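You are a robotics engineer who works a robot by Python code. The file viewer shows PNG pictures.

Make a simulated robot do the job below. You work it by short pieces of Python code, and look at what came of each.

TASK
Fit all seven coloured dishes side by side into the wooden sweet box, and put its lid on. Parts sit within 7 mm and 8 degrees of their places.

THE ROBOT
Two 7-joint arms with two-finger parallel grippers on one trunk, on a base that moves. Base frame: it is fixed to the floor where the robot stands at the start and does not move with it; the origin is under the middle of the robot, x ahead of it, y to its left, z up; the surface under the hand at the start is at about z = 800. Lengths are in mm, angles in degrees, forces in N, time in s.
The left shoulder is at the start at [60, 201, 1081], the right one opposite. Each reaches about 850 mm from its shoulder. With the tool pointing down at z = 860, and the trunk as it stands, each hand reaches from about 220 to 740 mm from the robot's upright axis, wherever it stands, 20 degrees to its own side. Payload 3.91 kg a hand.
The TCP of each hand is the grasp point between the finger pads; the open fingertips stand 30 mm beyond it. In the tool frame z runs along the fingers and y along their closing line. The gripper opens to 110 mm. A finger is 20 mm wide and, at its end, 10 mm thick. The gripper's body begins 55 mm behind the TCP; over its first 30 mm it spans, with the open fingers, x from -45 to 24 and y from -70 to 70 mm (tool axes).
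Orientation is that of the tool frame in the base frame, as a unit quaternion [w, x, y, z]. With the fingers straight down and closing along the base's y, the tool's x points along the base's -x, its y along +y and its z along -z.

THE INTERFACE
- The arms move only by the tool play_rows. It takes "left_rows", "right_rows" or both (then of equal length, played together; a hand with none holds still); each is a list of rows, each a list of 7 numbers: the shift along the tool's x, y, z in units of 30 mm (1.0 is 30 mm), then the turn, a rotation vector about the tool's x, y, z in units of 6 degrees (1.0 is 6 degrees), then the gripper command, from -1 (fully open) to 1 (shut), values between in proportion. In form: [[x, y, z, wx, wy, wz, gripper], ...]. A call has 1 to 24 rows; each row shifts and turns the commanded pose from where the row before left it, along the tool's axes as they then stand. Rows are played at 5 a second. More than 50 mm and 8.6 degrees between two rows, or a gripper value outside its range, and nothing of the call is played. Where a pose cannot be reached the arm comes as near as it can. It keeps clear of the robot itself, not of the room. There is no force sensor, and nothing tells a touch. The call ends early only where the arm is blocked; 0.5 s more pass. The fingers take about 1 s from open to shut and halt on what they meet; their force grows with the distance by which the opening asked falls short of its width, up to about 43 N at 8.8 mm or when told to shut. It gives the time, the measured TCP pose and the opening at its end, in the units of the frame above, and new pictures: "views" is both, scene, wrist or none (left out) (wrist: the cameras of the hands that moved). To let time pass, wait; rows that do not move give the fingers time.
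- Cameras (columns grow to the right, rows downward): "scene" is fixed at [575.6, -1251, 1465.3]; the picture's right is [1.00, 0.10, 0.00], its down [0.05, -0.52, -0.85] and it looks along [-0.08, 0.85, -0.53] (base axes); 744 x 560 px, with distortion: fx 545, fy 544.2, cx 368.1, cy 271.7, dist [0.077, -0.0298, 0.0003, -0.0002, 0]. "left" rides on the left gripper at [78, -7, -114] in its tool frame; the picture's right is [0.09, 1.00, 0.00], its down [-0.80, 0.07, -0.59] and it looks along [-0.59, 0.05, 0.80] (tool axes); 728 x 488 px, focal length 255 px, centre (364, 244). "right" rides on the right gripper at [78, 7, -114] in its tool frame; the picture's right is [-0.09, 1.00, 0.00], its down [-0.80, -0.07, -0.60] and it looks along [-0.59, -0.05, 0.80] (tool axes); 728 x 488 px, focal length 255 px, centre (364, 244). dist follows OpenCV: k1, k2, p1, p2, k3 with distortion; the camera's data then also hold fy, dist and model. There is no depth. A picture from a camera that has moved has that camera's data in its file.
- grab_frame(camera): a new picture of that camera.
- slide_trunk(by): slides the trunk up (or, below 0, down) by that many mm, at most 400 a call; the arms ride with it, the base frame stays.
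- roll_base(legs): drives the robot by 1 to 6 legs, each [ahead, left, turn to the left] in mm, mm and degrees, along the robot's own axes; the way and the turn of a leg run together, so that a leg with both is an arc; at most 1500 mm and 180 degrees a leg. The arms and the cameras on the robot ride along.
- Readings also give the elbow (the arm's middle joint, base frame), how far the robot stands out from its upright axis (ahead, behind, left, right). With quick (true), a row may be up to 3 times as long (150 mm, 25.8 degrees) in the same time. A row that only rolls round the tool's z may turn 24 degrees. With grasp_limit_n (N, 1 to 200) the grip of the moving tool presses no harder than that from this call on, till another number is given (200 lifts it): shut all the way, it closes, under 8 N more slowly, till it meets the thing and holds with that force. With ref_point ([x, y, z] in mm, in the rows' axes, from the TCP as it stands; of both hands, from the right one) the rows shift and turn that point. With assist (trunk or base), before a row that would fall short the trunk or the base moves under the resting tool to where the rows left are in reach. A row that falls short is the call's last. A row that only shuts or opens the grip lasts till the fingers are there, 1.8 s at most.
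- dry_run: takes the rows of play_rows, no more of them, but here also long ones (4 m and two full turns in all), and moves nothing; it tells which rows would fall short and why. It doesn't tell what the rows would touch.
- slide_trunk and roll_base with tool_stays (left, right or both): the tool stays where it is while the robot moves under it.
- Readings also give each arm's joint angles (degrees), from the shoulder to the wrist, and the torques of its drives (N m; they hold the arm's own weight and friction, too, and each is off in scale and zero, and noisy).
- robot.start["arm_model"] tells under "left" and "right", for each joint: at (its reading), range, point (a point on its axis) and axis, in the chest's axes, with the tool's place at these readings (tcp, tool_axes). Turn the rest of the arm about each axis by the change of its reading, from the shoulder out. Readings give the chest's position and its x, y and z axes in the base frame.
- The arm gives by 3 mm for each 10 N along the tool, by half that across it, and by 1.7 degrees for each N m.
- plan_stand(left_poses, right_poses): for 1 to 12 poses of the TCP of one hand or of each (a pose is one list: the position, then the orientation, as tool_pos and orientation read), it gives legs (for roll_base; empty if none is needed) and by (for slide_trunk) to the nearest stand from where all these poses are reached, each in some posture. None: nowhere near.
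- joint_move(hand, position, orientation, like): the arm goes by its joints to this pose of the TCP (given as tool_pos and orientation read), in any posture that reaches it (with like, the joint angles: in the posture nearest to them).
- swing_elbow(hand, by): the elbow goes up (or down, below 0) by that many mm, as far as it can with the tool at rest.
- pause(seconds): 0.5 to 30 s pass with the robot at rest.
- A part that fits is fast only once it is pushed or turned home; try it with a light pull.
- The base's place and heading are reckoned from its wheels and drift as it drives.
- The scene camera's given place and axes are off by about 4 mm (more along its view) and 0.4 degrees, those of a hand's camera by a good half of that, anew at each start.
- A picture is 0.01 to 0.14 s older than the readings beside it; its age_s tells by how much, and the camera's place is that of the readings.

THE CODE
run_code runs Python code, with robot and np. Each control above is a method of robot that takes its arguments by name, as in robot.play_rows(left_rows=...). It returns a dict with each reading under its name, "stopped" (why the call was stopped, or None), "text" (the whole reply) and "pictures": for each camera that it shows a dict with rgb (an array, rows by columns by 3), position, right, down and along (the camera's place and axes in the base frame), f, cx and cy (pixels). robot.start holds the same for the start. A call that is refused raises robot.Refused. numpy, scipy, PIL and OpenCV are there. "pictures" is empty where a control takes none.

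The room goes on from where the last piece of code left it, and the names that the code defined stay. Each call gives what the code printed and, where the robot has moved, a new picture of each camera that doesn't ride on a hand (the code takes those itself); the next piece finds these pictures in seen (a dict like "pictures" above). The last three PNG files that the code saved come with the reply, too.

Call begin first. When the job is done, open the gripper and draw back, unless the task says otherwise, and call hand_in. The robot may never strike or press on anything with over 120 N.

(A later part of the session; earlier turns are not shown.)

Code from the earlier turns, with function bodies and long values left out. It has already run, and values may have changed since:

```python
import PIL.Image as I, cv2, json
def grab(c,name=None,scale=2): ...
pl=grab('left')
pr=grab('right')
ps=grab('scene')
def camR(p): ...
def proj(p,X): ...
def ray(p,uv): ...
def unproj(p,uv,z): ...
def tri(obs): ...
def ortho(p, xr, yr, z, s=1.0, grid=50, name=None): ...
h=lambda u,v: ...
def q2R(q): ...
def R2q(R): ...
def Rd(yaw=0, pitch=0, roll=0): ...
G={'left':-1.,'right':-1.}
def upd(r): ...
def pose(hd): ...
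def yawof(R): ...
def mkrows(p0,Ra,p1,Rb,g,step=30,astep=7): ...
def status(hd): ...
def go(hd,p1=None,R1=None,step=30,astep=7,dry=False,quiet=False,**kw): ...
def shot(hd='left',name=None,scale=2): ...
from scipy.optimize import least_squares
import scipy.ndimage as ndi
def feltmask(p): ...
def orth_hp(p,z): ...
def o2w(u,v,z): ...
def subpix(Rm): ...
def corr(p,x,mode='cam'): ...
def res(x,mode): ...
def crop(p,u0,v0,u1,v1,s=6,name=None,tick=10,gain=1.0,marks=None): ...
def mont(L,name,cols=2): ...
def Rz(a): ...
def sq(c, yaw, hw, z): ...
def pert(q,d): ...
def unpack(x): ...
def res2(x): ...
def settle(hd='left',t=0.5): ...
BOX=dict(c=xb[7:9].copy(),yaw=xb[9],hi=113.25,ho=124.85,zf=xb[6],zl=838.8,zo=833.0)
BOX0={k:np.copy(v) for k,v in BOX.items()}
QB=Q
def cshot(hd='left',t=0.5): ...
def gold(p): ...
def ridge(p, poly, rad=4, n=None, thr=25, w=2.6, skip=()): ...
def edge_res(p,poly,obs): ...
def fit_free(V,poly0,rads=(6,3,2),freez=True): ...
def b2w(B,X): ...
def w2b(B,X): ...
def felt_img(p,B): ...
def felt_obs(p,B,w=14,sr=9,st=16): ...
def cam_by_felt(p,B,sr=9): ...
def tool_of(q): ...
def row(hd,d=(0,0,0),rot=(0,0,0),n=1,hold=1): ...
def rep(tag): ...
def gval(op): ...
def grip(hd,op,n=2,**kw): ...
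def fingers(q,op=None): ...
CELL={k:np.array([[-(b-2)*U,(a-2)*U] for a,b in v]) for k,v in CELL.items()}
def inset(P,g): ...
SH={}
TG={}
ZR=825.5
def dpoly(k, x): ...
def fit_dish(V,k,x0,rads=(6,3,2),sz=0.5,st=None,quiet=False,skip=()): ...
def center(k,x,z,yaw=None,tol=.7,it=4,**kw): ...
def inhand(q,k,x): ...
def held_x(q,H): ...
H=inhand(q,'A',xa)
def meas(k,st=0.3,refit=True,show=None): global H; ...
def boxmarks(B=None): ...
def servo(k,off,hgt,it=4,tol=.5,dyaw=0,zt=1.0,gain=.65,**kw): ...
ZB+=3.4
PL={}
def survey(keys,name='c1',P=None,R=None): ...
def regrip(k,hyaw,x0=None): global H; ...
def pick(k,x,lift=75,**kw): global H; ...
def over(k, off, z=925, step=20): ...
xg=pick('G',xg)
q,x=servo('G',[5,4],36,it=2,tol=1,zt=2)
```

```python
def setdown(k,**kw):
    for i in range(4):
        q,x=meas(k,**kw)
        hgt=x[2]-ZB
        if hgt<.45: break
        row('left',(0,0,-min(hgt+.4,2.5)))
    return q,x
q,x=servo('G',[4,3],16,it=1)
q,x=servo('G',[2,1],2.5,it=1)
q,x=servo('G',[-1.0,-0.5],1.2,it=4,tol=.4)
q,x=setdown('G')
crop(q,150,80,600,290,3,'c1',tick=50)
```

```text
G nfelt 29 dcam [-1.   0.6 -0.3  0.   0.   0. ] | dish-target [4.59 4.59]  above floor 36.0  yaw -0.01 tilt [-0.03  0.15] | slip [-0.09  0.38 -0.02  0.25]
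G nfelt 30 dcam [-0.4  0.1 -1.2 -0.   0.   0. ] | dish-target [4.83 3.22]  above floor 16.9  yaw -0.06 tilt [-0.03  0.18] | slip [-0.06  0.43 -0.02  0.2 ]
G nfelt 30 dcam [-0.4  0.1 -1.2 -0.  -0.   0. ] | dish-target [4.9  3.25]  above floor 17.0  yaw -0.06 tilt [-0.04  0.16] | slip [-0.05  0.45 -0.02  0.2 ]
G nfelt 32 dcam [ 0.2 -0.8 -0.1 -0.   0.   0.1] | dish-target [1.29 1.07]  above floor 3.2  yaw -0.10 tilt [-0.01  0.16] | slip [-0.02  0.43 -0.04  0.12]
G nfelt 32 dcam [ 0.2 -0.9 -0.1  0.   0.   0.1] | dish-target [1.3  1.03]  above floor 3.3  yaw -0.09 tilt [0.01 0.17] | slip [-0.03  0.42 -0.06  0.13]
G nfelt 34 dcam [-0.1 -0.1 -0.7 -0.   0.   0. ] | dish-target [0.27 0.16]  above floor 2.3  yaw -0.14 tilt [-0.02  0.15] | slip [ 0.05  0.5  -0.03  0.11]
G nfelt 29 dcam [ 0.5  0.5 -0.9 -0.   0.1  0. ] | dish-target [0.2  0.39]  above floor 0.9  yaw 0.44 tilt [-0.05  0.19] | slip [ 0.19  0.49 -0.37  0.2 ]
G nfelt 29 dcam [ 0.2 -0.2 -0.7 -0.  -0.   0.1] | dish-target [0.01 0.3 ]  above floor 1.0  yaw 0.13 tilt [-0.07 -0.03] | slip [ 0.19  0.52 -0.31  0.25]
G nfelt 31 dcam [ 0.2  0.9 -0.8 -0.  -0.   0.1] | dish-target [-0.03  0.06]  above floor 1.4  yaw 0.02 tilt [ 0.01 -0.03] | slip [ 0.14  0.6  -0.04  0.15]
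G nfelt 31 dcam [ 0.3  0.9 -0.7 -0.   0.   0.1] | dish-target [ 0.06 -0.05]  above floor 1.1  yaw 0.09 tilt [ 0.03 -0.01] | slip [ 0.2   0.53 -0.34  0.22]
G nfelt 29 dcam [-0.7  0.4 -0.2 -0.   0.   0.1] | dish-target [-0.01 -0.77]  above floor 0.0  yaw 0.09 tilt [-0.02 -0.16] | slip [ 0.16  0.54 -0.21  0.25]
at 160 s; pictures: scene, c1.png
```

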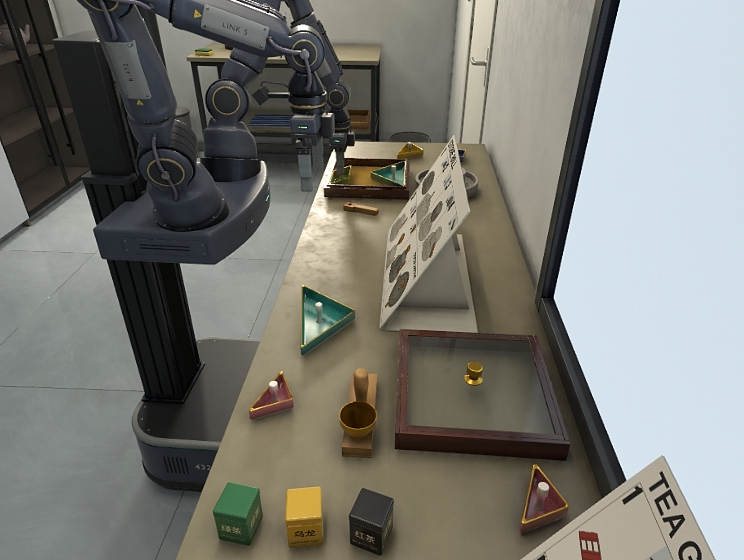

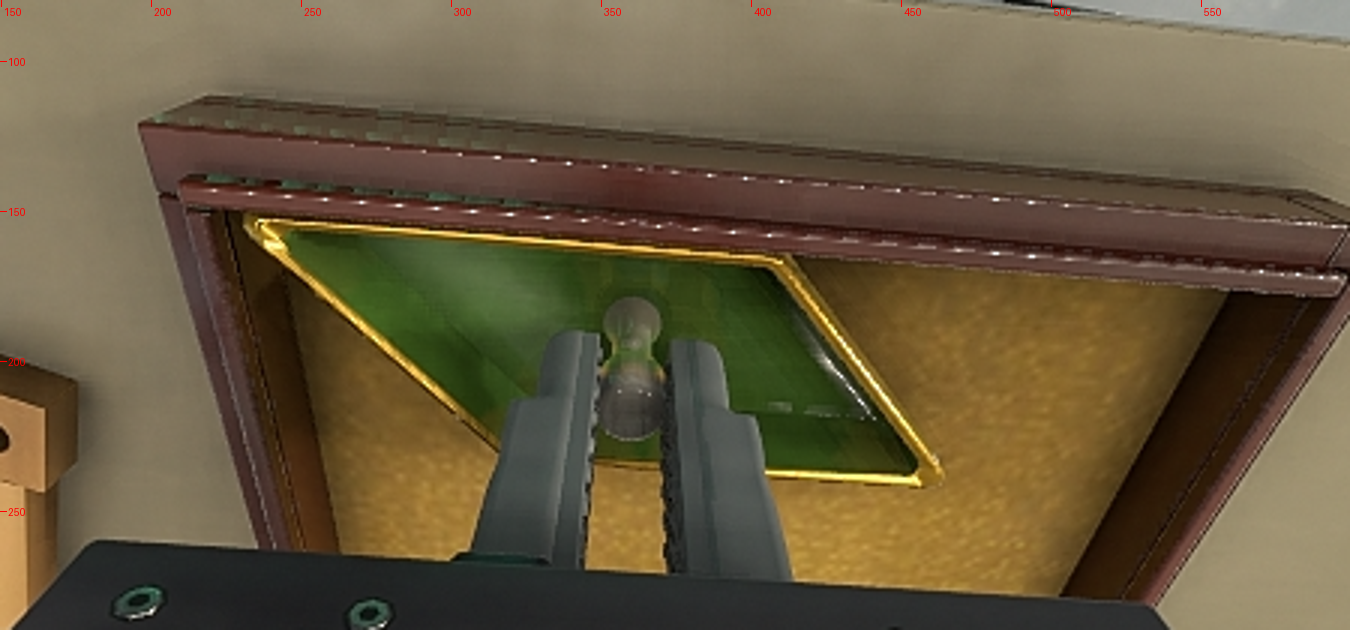

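```python
row('left',(1.5,0,0)); q,x=meas('G')
grip('left',34,3); row('left',(0,0,40),n=3)
G['left']=-1
q1=survey(['A','G'])
q2=survey(['A','G'],name='c2',P=b2w(BOX,[-20,0,945])[0],R=Rd(BOX['yaw'],25))
mk=[(sq(BOX['c'],BOX['yaw'],BOX['hi'],BOX['zl']),'cyan')]+[(dpoly(k,np.r_[b2w(BOX,PL[k][:3])[0],BOX['yaw']+PL[k][3]]),'red') for k in PL]
crop(q2,210,50,420,170,7,'c2',marks=mk)
```

```text
G nfelt 29 dcam [ 1.2  0.1 -0.1  0.   0.   0. ] | dish-target [ 0.1  -1.49]  above floor -0.1  yaw 0.15 tilt [-0.02  0.16] | slip [ 0.25  0.56 -0.39  0.31]
opening 34.1
felt 133 [-0.8  -0.04  0.36  0.03 -0.07 -0.04]
A off [ 1.27 -0.9 ] dz 0.0 yaw 0.11
G off [-0.21 -1.94] dz -0.2 yaw -0.22
felt 111 [ 0.07  0.24 -0.3  -0.01 -0.01  0.05]
A off [ 1.37 -1.02] dz 0.0 yaw -0.15
G off [-0.08 -2.04] dz 0.6 yaw -0.32
at 167 s; pictures: scene, c1.png, c2.png
```

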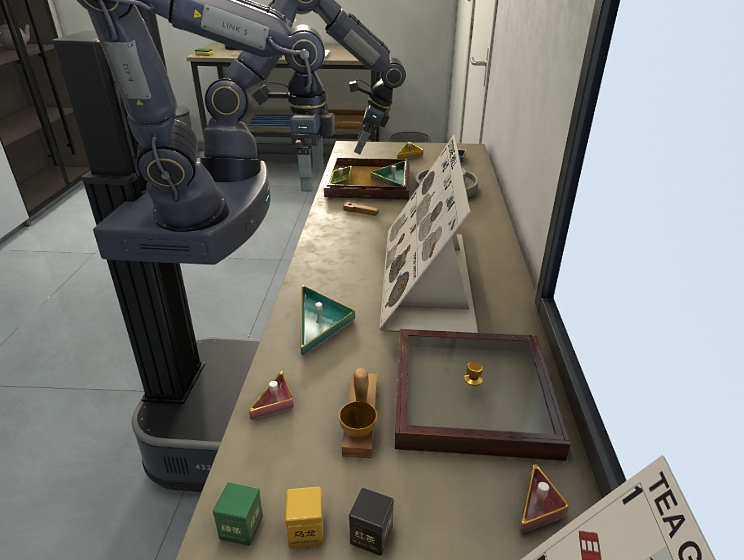

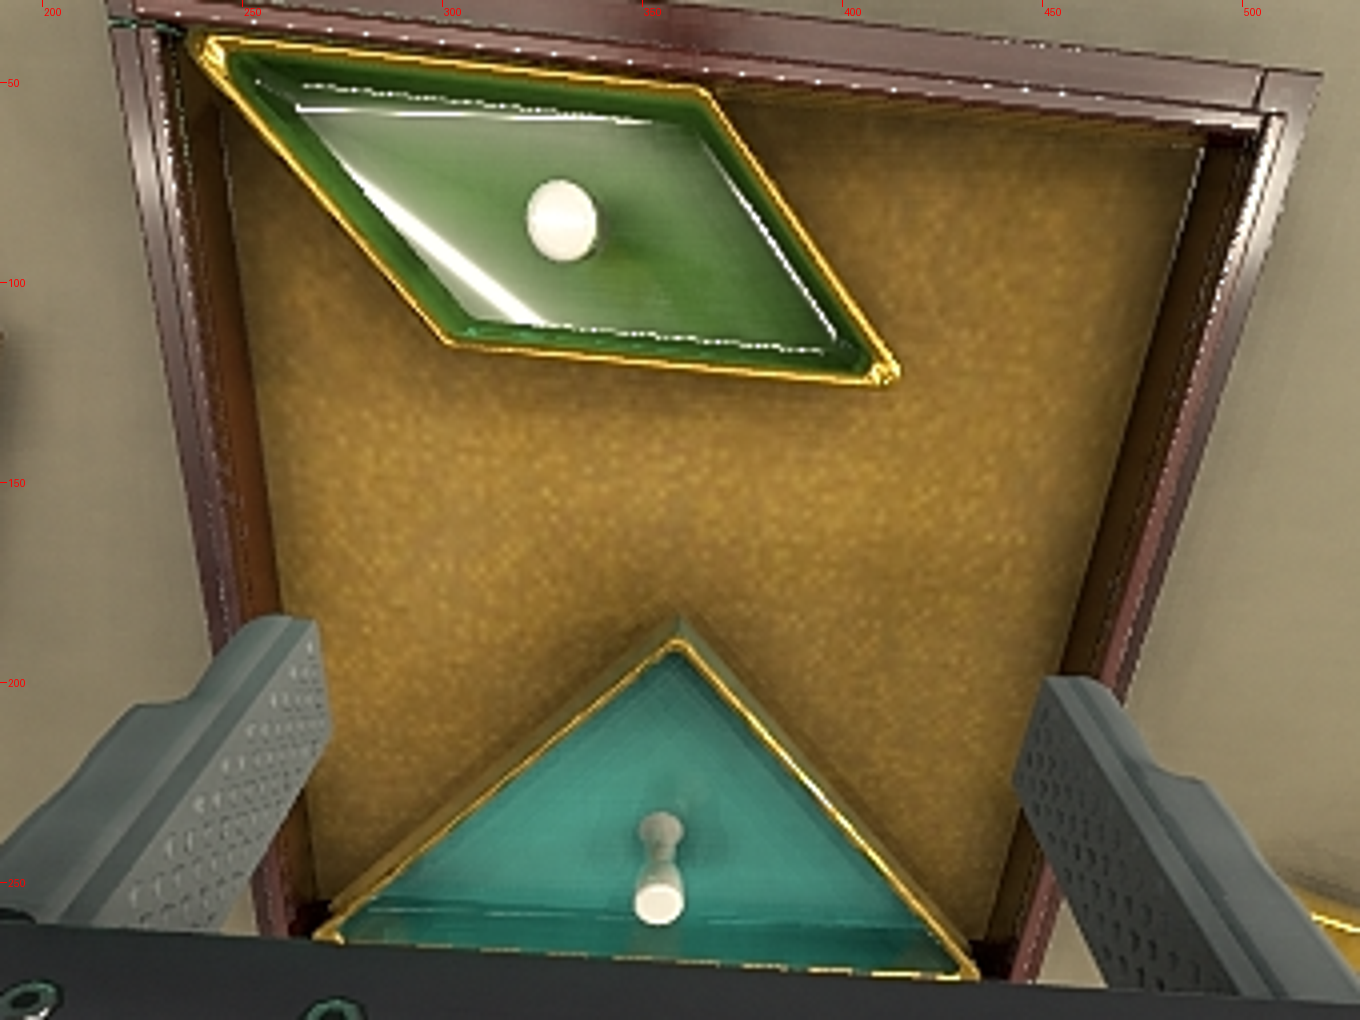

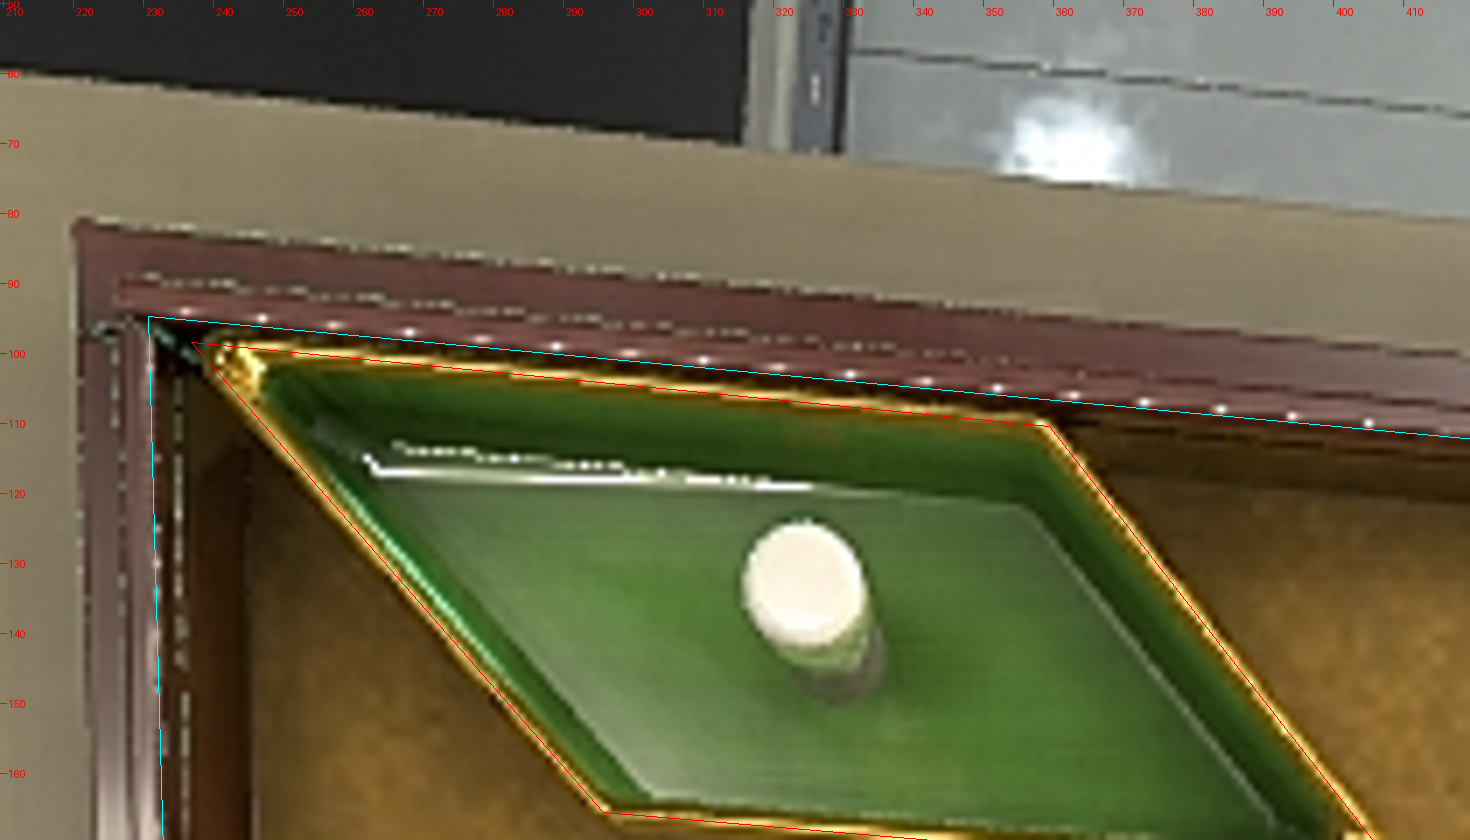

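```python
def edge_pts(p,a,b,img,sign,rad=3,n=40,thr=6,margin=12):
    Ln=np.linalg.norm(b-a); t=np.linspace(margin/Ln,1-margin/Ln,n); X=a+(b-a)*t[:,None]
    uv=proj(p,X); d=proj(p,X+(b-a)/Ln)-uv; d/=np.linalg.norm(d,axis=1)[:,None]+1e-9
    nin=np.cross([0,0,1],(b-a)/Ln); s_=proj(p,X+nin)-uv; nr=np.c_[-d[:,1],d[:,0]]; nr*=np.sign((nr*s_).sum(1))[:,None]
    ss=np.arange(-rad-1,rad+1.01,.25); out=[]
    for i in range(n):
        if not(6<uv[i,0]<722 and 4<uv[i,1]<255+(uv[i,0]-200)*.06): continue
        pr_=0
        for tt in(-2,-1,0,1,2):
            P=uv[i]+ss[:,None]*nr[i]+tt*d[i]; pr_=pr_+ndi.map_coordinates(img,[P[:,1],P[:,0]],order=1,mode='nearest')/5
        g=sign*ndi.gaussian_filter1d(pr_,2.0,order=1)*4; g[np.abs(ss)>rad]=-1e3; j=np.argmax(g)
        if g[j]<thr or abs(ss[j])>rad-.3: continue
        dj=.5*(g[j-1]-g[j+1])/(g[j-1]-2*g[j]+g[j+1]); out.append(uv[i]+(ss[j]+.25*dj)*nr[i])
    return np.array(out)
F=sq(BOX0['c'],BOX0['yaw'],113.25,BOX0['zf']); Lo=sq(BOX0['c'],BOX0['yaw'],124.85,833.0)
for nm,Pq,z,sign in [('floor',F,BOX0['zf'],1),('outer',Lo,833.0,-1)]:
  for e,(ax,lab) in enumerate([(1,'+y'),(0,'-x'),(1,'-y'),(0,'+x')]):
    o=[]
    for q in QB:
        cb=w2b(BOX0,q['position'])[0]; sg=1 if lab[0]=='+' else -1
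        if cb[ax]*sg>100: continue
        if nm=='outer' and cb[ax]*sg<-40: continue
        pts=edge_pts(q,Pq[e],Pq[(e+1)%4],q['rgb'][...,1].astype(np.float32),sign,rad=2.5)
        if len(pts)<12: continue
        Xb=w2b(BOX0,unproj(q,pts,z)); o.append(np.median(Xb[:,ax]))
    print(nm,lab,np.round(o,1),'med',np.median(o).round(2))
```

```text
floor +y [113.2 113.  113.3 113.2 113.2 113.  113.  113.1 113.  113.1 112.9 113.3 113.3 113.4] med 113.14
floor -x [-112.6 -112.3 -112.8 -113.  -112.6 -112.7 -112.6 -112.9 -112.6] med -112.64
floor -y [-113.2 -113.  -113.2 -113.  -113.1 -113.1 -112.9 -112.8 -112.8 -112.7 -113.  -113.1] med -112.97
floor +x [113.5 113.4 113.1 113.4 113.5 113.3 113.5] med 113.42
outer +y [124.6 125.1 125.1 124.8 125.1 125.1 125.1 124.8 125.2 125.2 125.  124.9] med 125.08
outer -x [-125.  -125.3 -125.1 -124.9 -125.  -124.8 -125.1 -125.1] med -125.02
outer -y [-125.3 -125.3 -125.  -125.1 -125.  -125.2 -125.1 -124.4 -125.  -125.4 -124.8] med -125.1
outer +x [125.1 125.2 125.4 125.6] med 125.31
at 167 s; pictures: none, as the robot has not moved
```

```python
crop(ps,80,140,290,280,6,'c1',gain=1.5)
for y in(-180,-200,-220,-240):
    o=[]
    for uv in [(215,263),(215,241),(101,259)]:
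        d=ray(ps,uv)[0]; o.append((ps['position']+d*(y-ps['position'][1])/d[1]).round(0))
    print(y,o)
for y in (0,100,200):
    o=[]
    for uv in [(270,190),(264,161),(270,205)]:
        d=ray(ps,uv)[0]; o.append((ps['position']+d*(y-ps['position'][1])/d[1]).round(0))
    print(y,o)
go('left',[330,420,1000],Rd(0),quiet=True)
go('left',[230,480,960],Rd(0,-10),dry=True)
go('left',[230,480,960],Rd(0,-10)); u1=cshot()
go('left',[200,480,960],Rd(-70,-10),dry=True)
crop(u1,0,0,728,330,2,'c2',tick=50,gain=1.3)
```

```text
-180 [array([ 111., -180.,  803.]), array([ 120., -180.,  863.]), array([-165., -180.,  799.])]
-200 [array([ 119., -200.,  816.]), array([ 128., -200.,  874.]), array([-151., -200.,  811.])]
-220 [array([ 128., -220.,  828.]), array([ 137., -220.,  885.]), array([-137., -220.,  823.])]
-240 [array([ 137., -240.,  840.]), array([ 145., -240.,  897.]), array([-123., -240.,  836.])]
0 [array([208.,   0., 916.]), array([201.,   0., 992.]), array([204.,   0., 875.])]
100 [array([179., 100., 872.]), array([171., 100., 954.]), array([174., 100., 828.])]
200 [array([149., 200., 828.]), array([141., 200., 916.]), array([144., 200., 780.])]
every row is in reach
left t 170.0 [229.  479.  960.2] yaw -0.0 z-axis [ 0.177  0.    -0.984] open 110.0 J [34.1, 0.7, -26.6, 121.6, -0.6, 35.3, -62.0] elbow [62.4, 319.4, 1399.6]
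every row is in reach
at 171 s; pictures: scene, c1.png, c2.png
```

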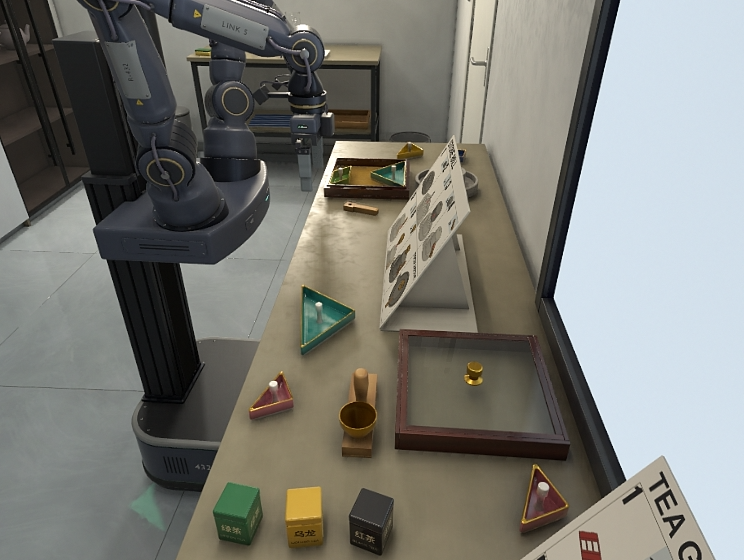

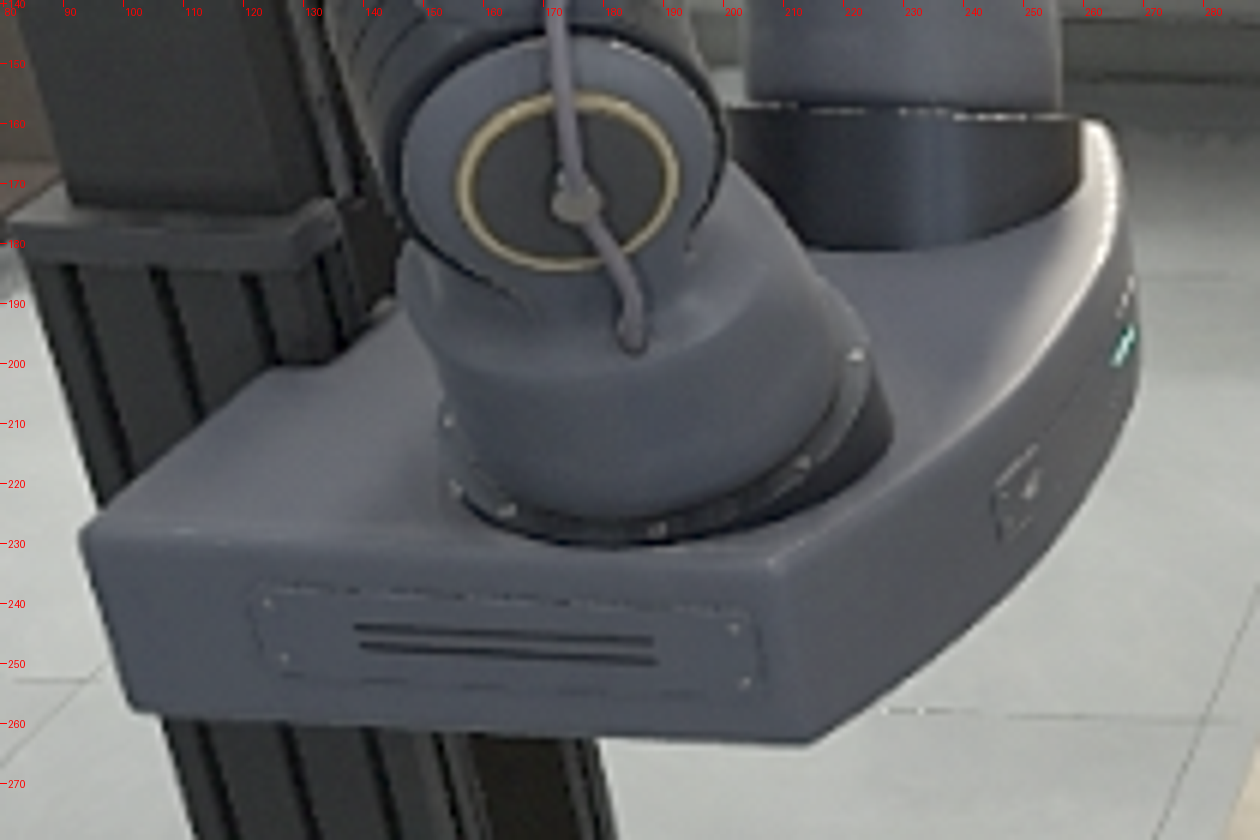

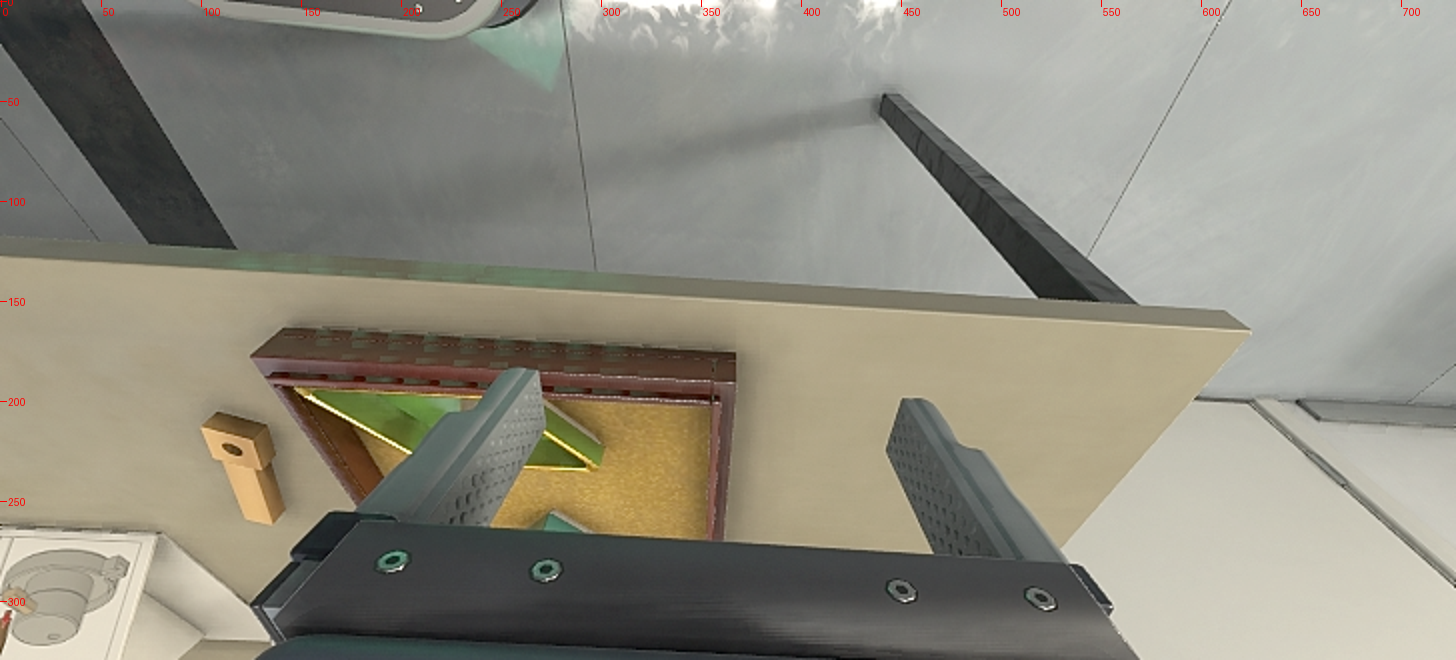

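```python
print('leg',unproj(u1,[(440,48),(449,47),(440,58)],0).round(0))
print('base corner',unproj(u1,[(262,5),(235,14)],30).round(0),unproj(u1,[(243,5),(220,19)],250).round(0))
for z in (0,20,50):
    print(z,unproj(u1,[(74,120),(117,123)],z).round(0)[:,1],unproj(pl,[h(212,45),h(304,50)],z).round(0)[:,1],unproj(pr,[h(400,120),h(484,105)],z).round(0)[:,1])
go('left',[400,300,1010],Rd(0))
r=upd(robot.roll_base(legs=[[20,310,0]])); print(r['text'])
```

```text
leg [[281. 729.   0.]
 [276. 757.   0.]
 [308. 737.   0.]]
base corner [[221. 167.  30.]
 [248.  81.  30.]] [[206. 189. 250.]
 [236. 127. 250.]]
0 [-673. -506.] [-689. -524.] [-679. -513.]
20 [-652. -487.] [-673. -512.] [-669. -505.]
50 [-619. -459.] [-650. -493.] [-653. -494.]
left t 172.9 [ 399.7  301.5 1011.3] yaw 0.3 z-axis [-0.002  0.002 -1.   ] open 110.0 J [5.0, 13.4, -3.5, 109.0, -23.0, 56.8, 4.6] elbow [137.9, 322.5, 1388.9]
time: 175.3
left_tool_pos: [418.8, 609.4, 1008.5]
left_orientation: [-0.001, -0.004, 1.0, 0.0]
left_opening: 110.0
left_joint angles: [5.1, 13.6, -3.5, 108.9, -23.0, 56.7, 4.4]
left_joint torques: [-3.42, -9.22, 1.7, -4.42, 0.04, 0.02, -0.01]
left_elbow: [158.7, 628.3, 1386.3]
right_tool_pos: [388.5, 56.3, 1089.5]
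right_orientation: [0.003, -0.001, 1.0, 0.001]
right_opening: 110.2
right_joint angles: [-13.6, 3.1, -9.1, 109.3, -20.6, 70.1, 11.9]
right_joint torques: [-2.1, -4.93, 1.09, -3.39, -0.2, -0.03, -0.16]
right_elbow: [99.5, -6.0, 1400.3]
trunk travel left (down, up): [-525.0, 65.0]
robot x, y, heading: [17.5, 303.2, 0.3]
stands out: [446.0, 287.0, 383.0, 378.0]
chest position: [21.1, 307.2, 1079.6]
chest axes: [[1.0, 0.003, -0.0013], [-0.003, 1.0, -0.0003], [0.0013, 0.0003, 1.0]]
at 175 s; pictures: scene
```

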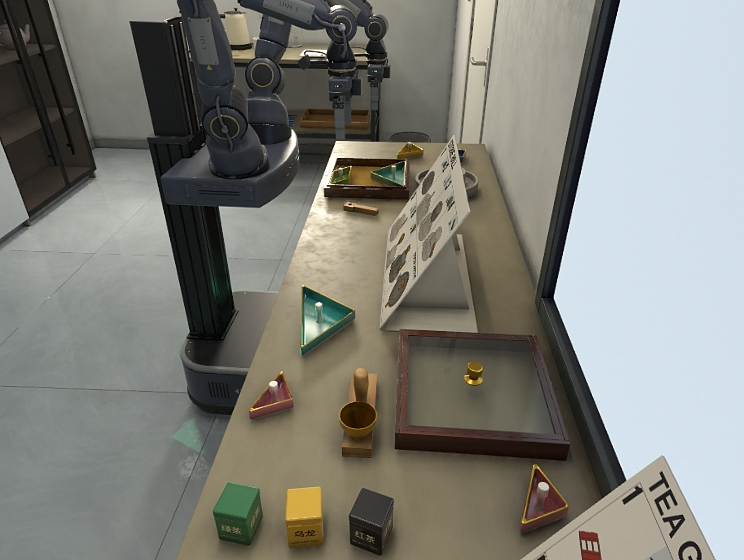

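```python
def placed_poly(k,B=None):
    B=B or BOX
    return dpoly(k,np.r_[b2w(B,PL[k][:3])[0],B['yaw']+PL[k][3]])
def outer_poly(B): return b2w(B,np.array([[125.3,125.1,833],[-125.0,125.1,833],[-125.0,-125.1,833],[125.3,-125.1,833]]))
def woodimg(p):
    if '_w' not in p:
        f=p['rgb'].astype(np.float32); p['_w']=f[...,1]
    return p['_w']
def line_res(q,a,b,U_):
    uv=proj(q,[a,b]); d=uv[1]-uv[0]; d/=np.linalg.norm(d); return (U_-uv[0])@np.array([-d[1],d[0]])
def cam_by_felt(p,B,sr=9,excl=(),rad=(4,2),verbose=False):
    d=np.zeros(6); gold(p); woodimg(p)
    ob=felt_obs(p,B,sr=sr,w=11,st=12)
    if len(ob)>=3:
        X=b2w(B,[o[0] for o in ob]);U_=np.array([o[1] for o in ob]); wf=min(1,np.sqrt(40/len(ob)))
        fr=lambda q:(proj(q,X)-U_).ravel()/.15*wf
    else: fr=lambda q:np.zeros(0)
    pri=lambda d:np.r_[d[:2]/8,d[2]/.8,d[3:5]/.12,d[5]/1.5]
    if len(ob)>=6: d=least_squares(lambda d:np.r_[fr(pert(p,d)),pri(d)],d,loss='cauchy').x; rad=(2,)
    Lo=outer_poly(B); cb=w2b(B,p['position'])[0]
    for rd in rad:
        q=pert(p,d); E=[]
        for e,(ax,sg) in enumerate([(1,1),(0,-1),(1,-1),(0,1)]):
            if cb[ax]*sg>120 or cb[ax]*sg<-60: continue
            pts=edge_pts(q,Lo[e],Lo[(e+1)%4],p['_w'],-1,rad=rd,thr=10)
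            if len(pts): E.append((e,pts))
        Dk=[(placed_poly(k,B),ridge(q,placed_poly(k,B),min(rd,2.5),n=14)) for k in PL if k not in excl and k!=HELD]
        def f(d):
            q=pert(p,d)
            return np.concatenate([fr(q),pri(d)]+[line_res(q,Lo[e],Lo[(e+1)%4],pts)/.6 for e,pts in E]+[edge_res(q,P,o)/.8 for P,o in Dk])
        d=least_squares(f,d,loss='cauchy').x
    if verbose: print('felt',len(ob),'edges',[(e,len(pts),np.median(line_res(pert(p,d),Lo[e],Lo[(e+1)%4],pts)).round(2)) for e,pts in E],'rims',[len(o) for P,o in Dk])
    return pert(p,d),d,len(ob)
HELD=None
def coarse(p,B,rng=25):
    # search box shift/yaw by correlating a wood mask with the ring
    f=p['rgb'].astype(np.float32); wood=((f[...,0]>f[...,1]*1.25)&(f[...,2]>f[...,1]*.72)).astype(np.float32); wood=cv2.GaussianBlur(wood,(0,0),1.0)
    t=np.linspace(-115,115,40); pts=[]
    def ring(r,z): return np.concatenate([np.c_[t,0*t+r],np.c_[t,0*t-r],np.c_[0*t+r,t],np.c_[0*t-r,t]]),z
    best=(-9,)
    R1=np.c_[ring(120,0)[0],np.full(160,834.)];R2=np.c_[ring(131,0)[0],np.full(160,834.)];R3=np.c_[ring(108,0)[0],np.full(160,838.)]
    for dy_ in np.arange(-3,3.1,.75):
      for dx in np.arange(-rng,rng+1,1.5):
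        for dy in np.arange(-rng,rng+1,1.5):
            Bb={'c':B['c']+[dx,dy],'yaw':B['yaw']+dy_}
            uv=proj(p,b2w(Bb,np.r_[R1,R2])); v=ndi.map_coordinates(wood,[uv[:,1],uv[:,0]],order=0)
            sc_=v[:160].mean()-v[160:].mean()
            if sc_>best[0]: best=(sc_,dx,dy,dy_)
    return best
def absorb(p,q):
    # move BOX so that the reading-based camera agrees with the located one
    tp,Rp=tool_of(p); tq,Rq=tool_of(q); dyaw=yawof(Rp)-yawof(Rq); dyaw=(dyaw+180)%360-180
    c=np.r_[BOX['c'],811.]; c2=p['position']+camR(p).T@camR(q)@(c-q['position'])
    BOX['c']=c2[:2]; BOX['yaw']=BOX['yaw']+dyaw
def relocate(name='c1',P=None,co=True):
    go('left',b2w(BOX,[-15,0,985])[0] if P is None else P,Rd(BOX['yaw'],6),quiet=True)
    p=cshot()
    if co:
        b=coarse(p,BOX); print('coarse',b); BOX['c']=BOX['c']+b[1:3]; BOX['yaw']=BOX['yaw']+b[3]
    for i in range(2):
        q,d,n=cam_by_felt(p,BOX,verbose=True); absorb(p,q)
    print('BOX',BOX['c'].round(1),round(float(BOX['yaw']),2),d.round(2))
    crop(p,190,20,530,285,4,name,tick=50,marks=boxmarks()+[(placed_poly(k),'red') for k in PL])
    return p
PL['A']=np.r_[TG['A']+[1.35,-1.0],ZB,0]; PL['G']=np.r_[TG['G']+[-.15,-2.0],ZB,-.25]
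go('left',[530,620,1010],Rd(0,5)); y1=cshot(); crop(y1,0,0,728,330,2,'c2',tick=50)
ortho(y1,(400,800),(450,800),ZR,2.5,name='c3')
p=relocate()
```

```text
left t 177.3 [ 529.7  623.7 1008. ] yaw 0.0 z-axis [-0.086 -0.002 -0.996] open 110.0 J [5.5, 33.0, -2.9, 79.5, -20.0, 70.9, -0.2] elbow [260.9, 621.3, 1342.9]
coarse (np.float32(0.45695215), np.float64(3.5), np.float64(0.5), np.float64(0.0))
felt 281 edges [(0, 23, np.float64(-0.04)), (1, 40, np.float64(0.34)), (2, 28, np.float64(-0.02))] rims [33, 54]
felt 292 edges [(0, 23, np.float64(-0.05)), (1, 40, np.float64(0.33)), (2, 28, np.float64(-0.02))] rims [33, 54]
BOX [418.9 369.9] 1.73 [-0.19 -0.36 -0.15  0.07 -0.04  0.  ]
at 181 s; pictures: scene, c2.png, c3.png, c1.png
```

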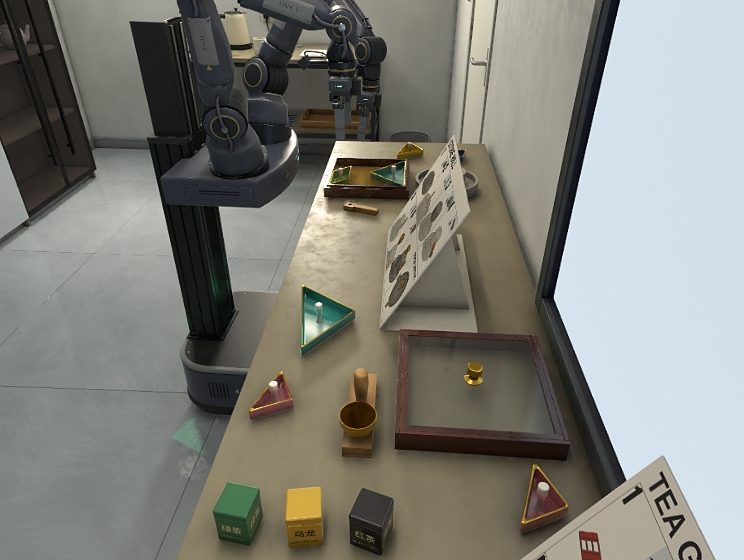

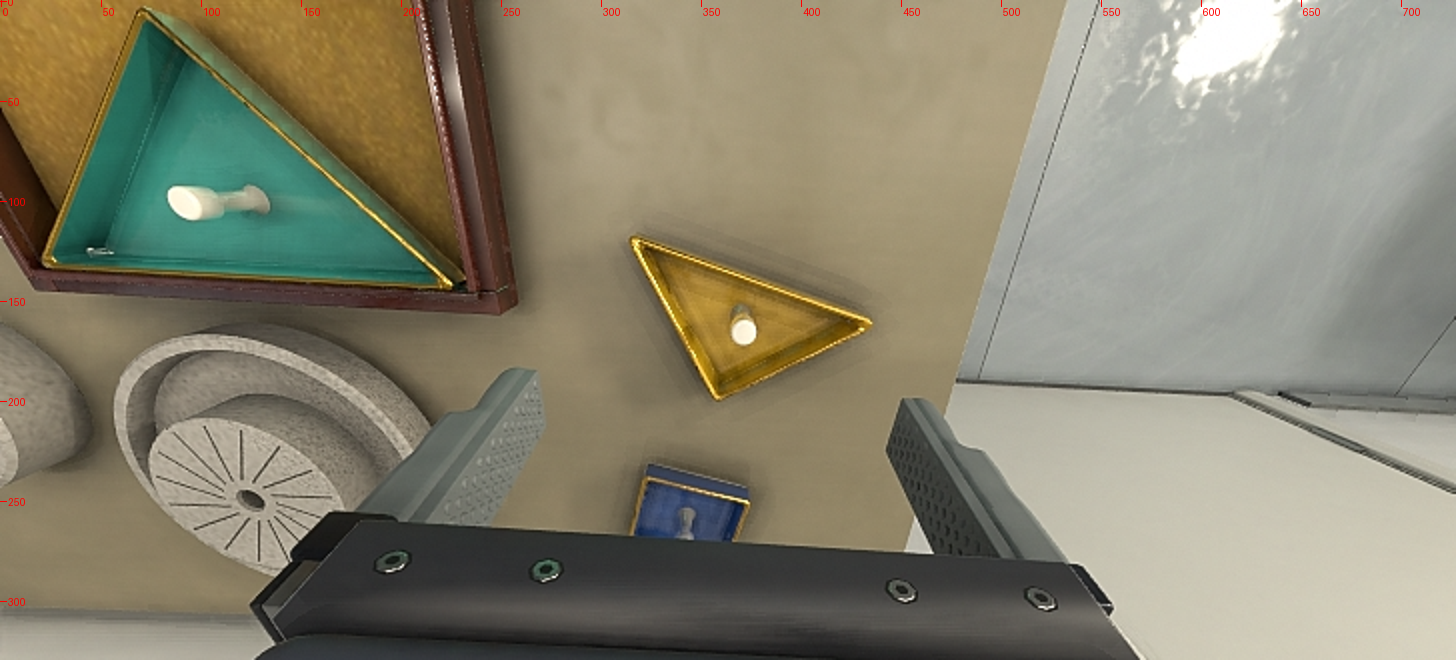

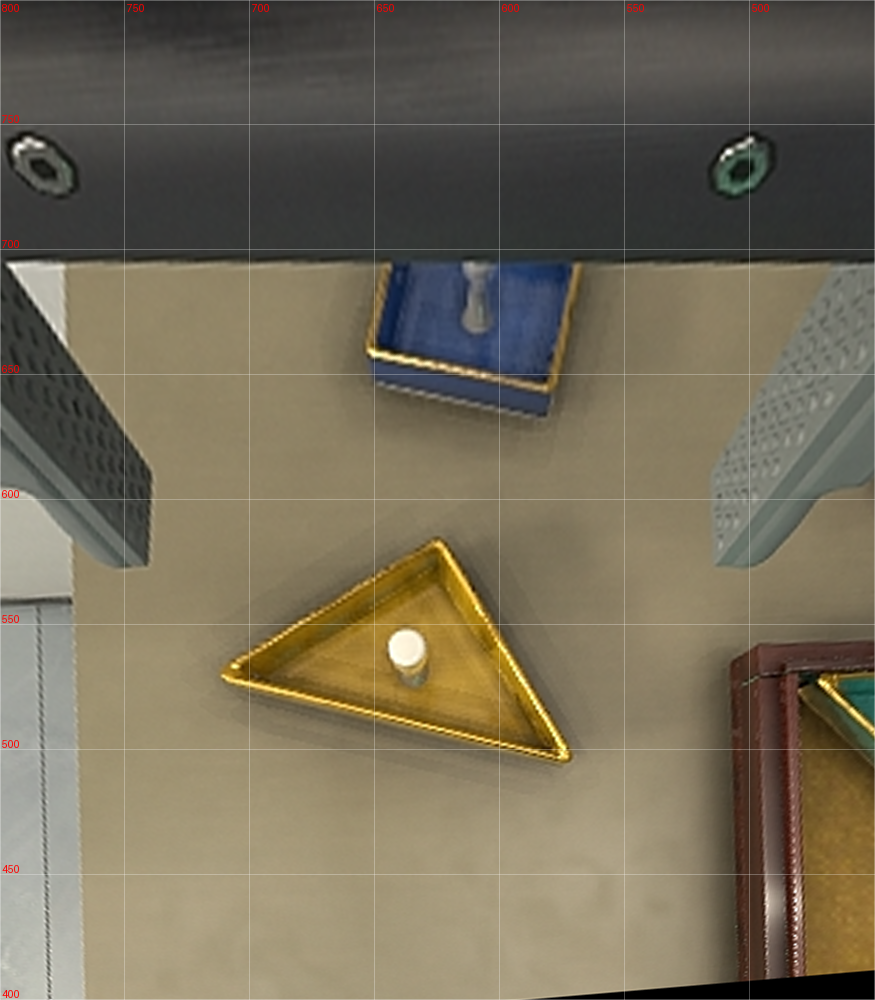

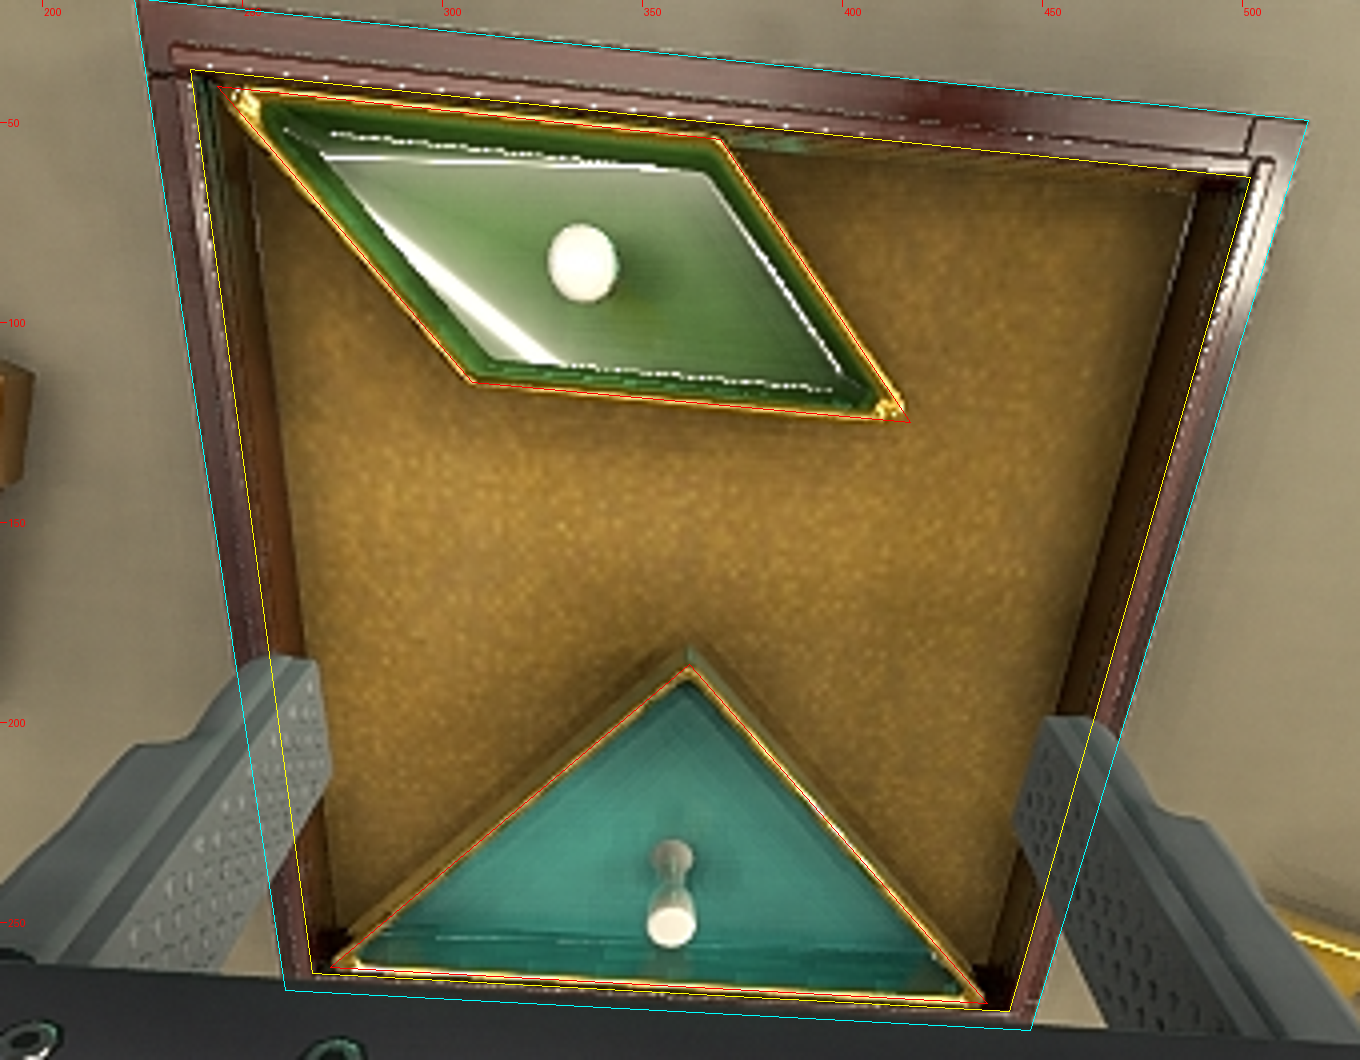

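```python
xy=fit_dish(y1,'Y',[536.3,636,ZR,-149],rads=(4,3,2))
G['left']=gval(34)
go('left',[520,600,960],Rd(-40),quiet=True)
go('left',[xy[0],xy[1],900],Rd(-60))
q=cshot(); xy=fit_dish(q,'Y',[xy[0],xy[1],ZR,xy[3]],rads=(5,3,2))
crop(q,220,80,500,280,5,'c1',marks=[(dpoly('Y',xy),'red')])
```

```text
Y fit [ 537.18  638.39  825.49 -148.42] n/edge [[6, 49, 20]] mad 0.11
left t 184.0 [533.4 637.5 901.4] yaw -60.2 z-axis [ 0.001  0.002 -1.   ] open 34.0 J [18.5, 40.4, 7.0, 87.2, -31.2, 51.8, -54.3] elbow [283.7, 661.0, 1300.2]
Y fit [ 536.6   636.64  825.5  -148.26] n/edge [[0, 47, 8]] mad 0.1
at 184 s; pictures: scene, c1.png
```

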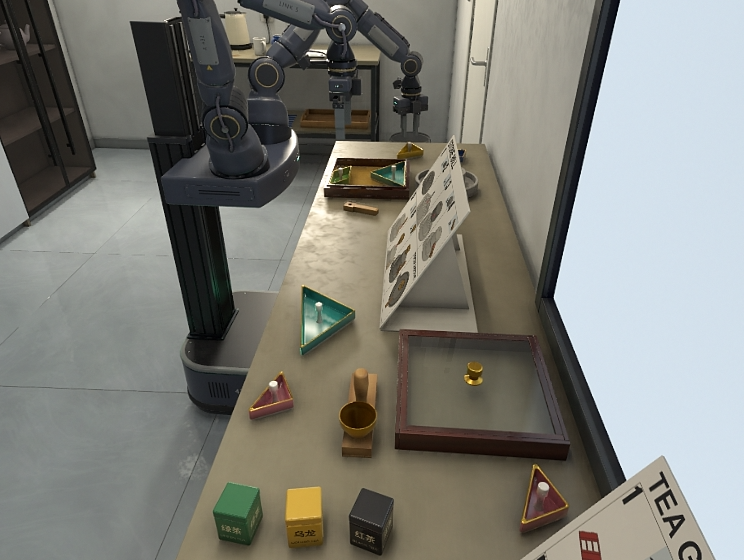

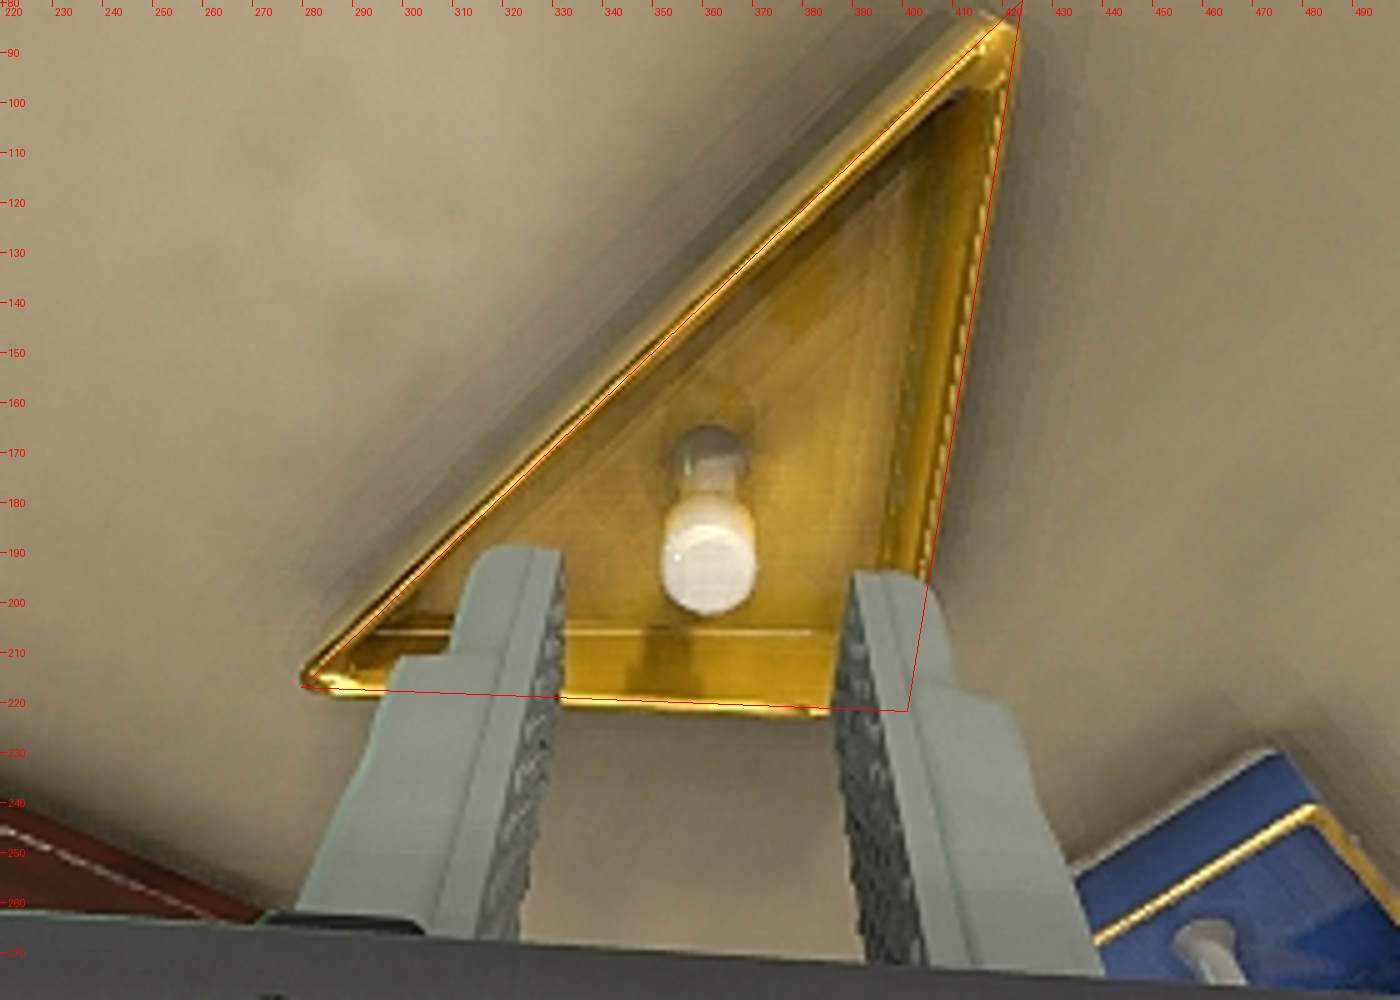

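```python
SHO={k:np.c_[inset(v,1.1)-TG[k],np.zeros(len(v))] for k,v in CELL.items()}
def opoly(k,x,dz=0): return SHO[k]@Rz(x[3]).T+np.array(x[:3])+[0,0,dz]
_fit_ridge=fit_dish
def fit_sil(p,k,x0,rads=(4,2.5,2),sz=.5,quiet=False,**kw):
    f_=p['rgb'].astype(np.float32)+8; img=(1-f_[...,2]/f_[...,0])*200
    x=np.array(x0[:4],float); z0=x[2]; N=len(SH[k])
    for rad in rads:
        P=opoly(k,x); E=[];skip=[]
        for e in range(N):
            a,b=P[e],P[(e+1)%N]; nin=np.cross([0,0,1],b-a)
            if np.dot(p['position']-a,nin)>0:
                pts=edge_pts(p,a,b,img,1,rad=rad,thr=15,margin=7,n=40); skip.append(e)
                if len(pts): E.append((e,pts))
        ob=ridge(p,dpoly(k,x),rad,skip=skip)
        f=lambda y:np.concatenate([line_res(p,opoly(k,y)[e],opoly(k,y)[(e+1)%N],pts)/.3 for e,pts in E]+[edge_res(p,dpoly(k,y),ob)/.3,[(y[2]-z0)/sz*5]])
        s=least_squares(f,x,loss='cauchy'); x=s.x
    if not quiet: print(k,'sil',x.round(2),[(e,len(pts)) for e,pts in E],len(ob),np.median(np.abs(s.fun)*.3).round(2))
    return x
def fit_dish(V,k,x0,**kw):
    if k=='Y' and YSIL: return fit_sil(V,k,x0,**kw)
    return _fit_ridge(V,k,x0,**kw)
YSIL=True
fit_dish(y1,'Y',[536.3,636,ZR,-149]); xy=fit_dish(q,'Y',[xy[0],xy[1],ZR,xy[3]])
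print('post',unproj(q,[(361.3,193.2)],xy[2]+19).round(1))
crop(q,220,80,500,280,5,'c1',marks=[(opoly('Y',xy),'red')])
xy=pick('Y',xy)
```

```text
Y sil [ 536.9   634.34  820.63 -148.47] [(0, 34), (2, 40)] 48 0.12
Y sil [ 536.22  635.68  826.26 -148.3 ] [(0, 20), (2, 26)] 47 0.15
post [[535.5 635.8 845.3]]
pick [ 536.3  635.3  825.6 -148.3] err [  3.6  -2.7 -38.9] tilt [-0.14  0.11]
pick [ 536.6  636.4  825.8 -148.2] err [ 0.9 -0.2 -2.7] tilt [-0.23  0.09]
pick [ 537.   635.3  825.1 -148.3] err [-0.2 -0.6 -0.8] tilt [-0.24  0.06]
pick [ 537.2  635.6  825.3 -148.2] err [-0.  -0.4 -0.7] tilt [-0.24  0.06]
opening 12.9
Y sil [ 537.29  636.88  824.8  -148.17] [(0, 39), (2, 20)] 46 0.28
H [ 0.1  0.4 36.6]
slip [-1.35  0.57  1.58 -0.86] tilt [0.01 0.07]
left t 193.9 [538.2 635.3 936. ] yaw -60.0 z-axis [-0.001  0.003 -1.   ] open 12.9 J [17.9, 37.7, 9.2, 85.1, -30.6, 57.5, -54.3] elbow [274.8, 661.4, 1310.6]
at 194 s; pictures: scene, c1.png, m.png
```

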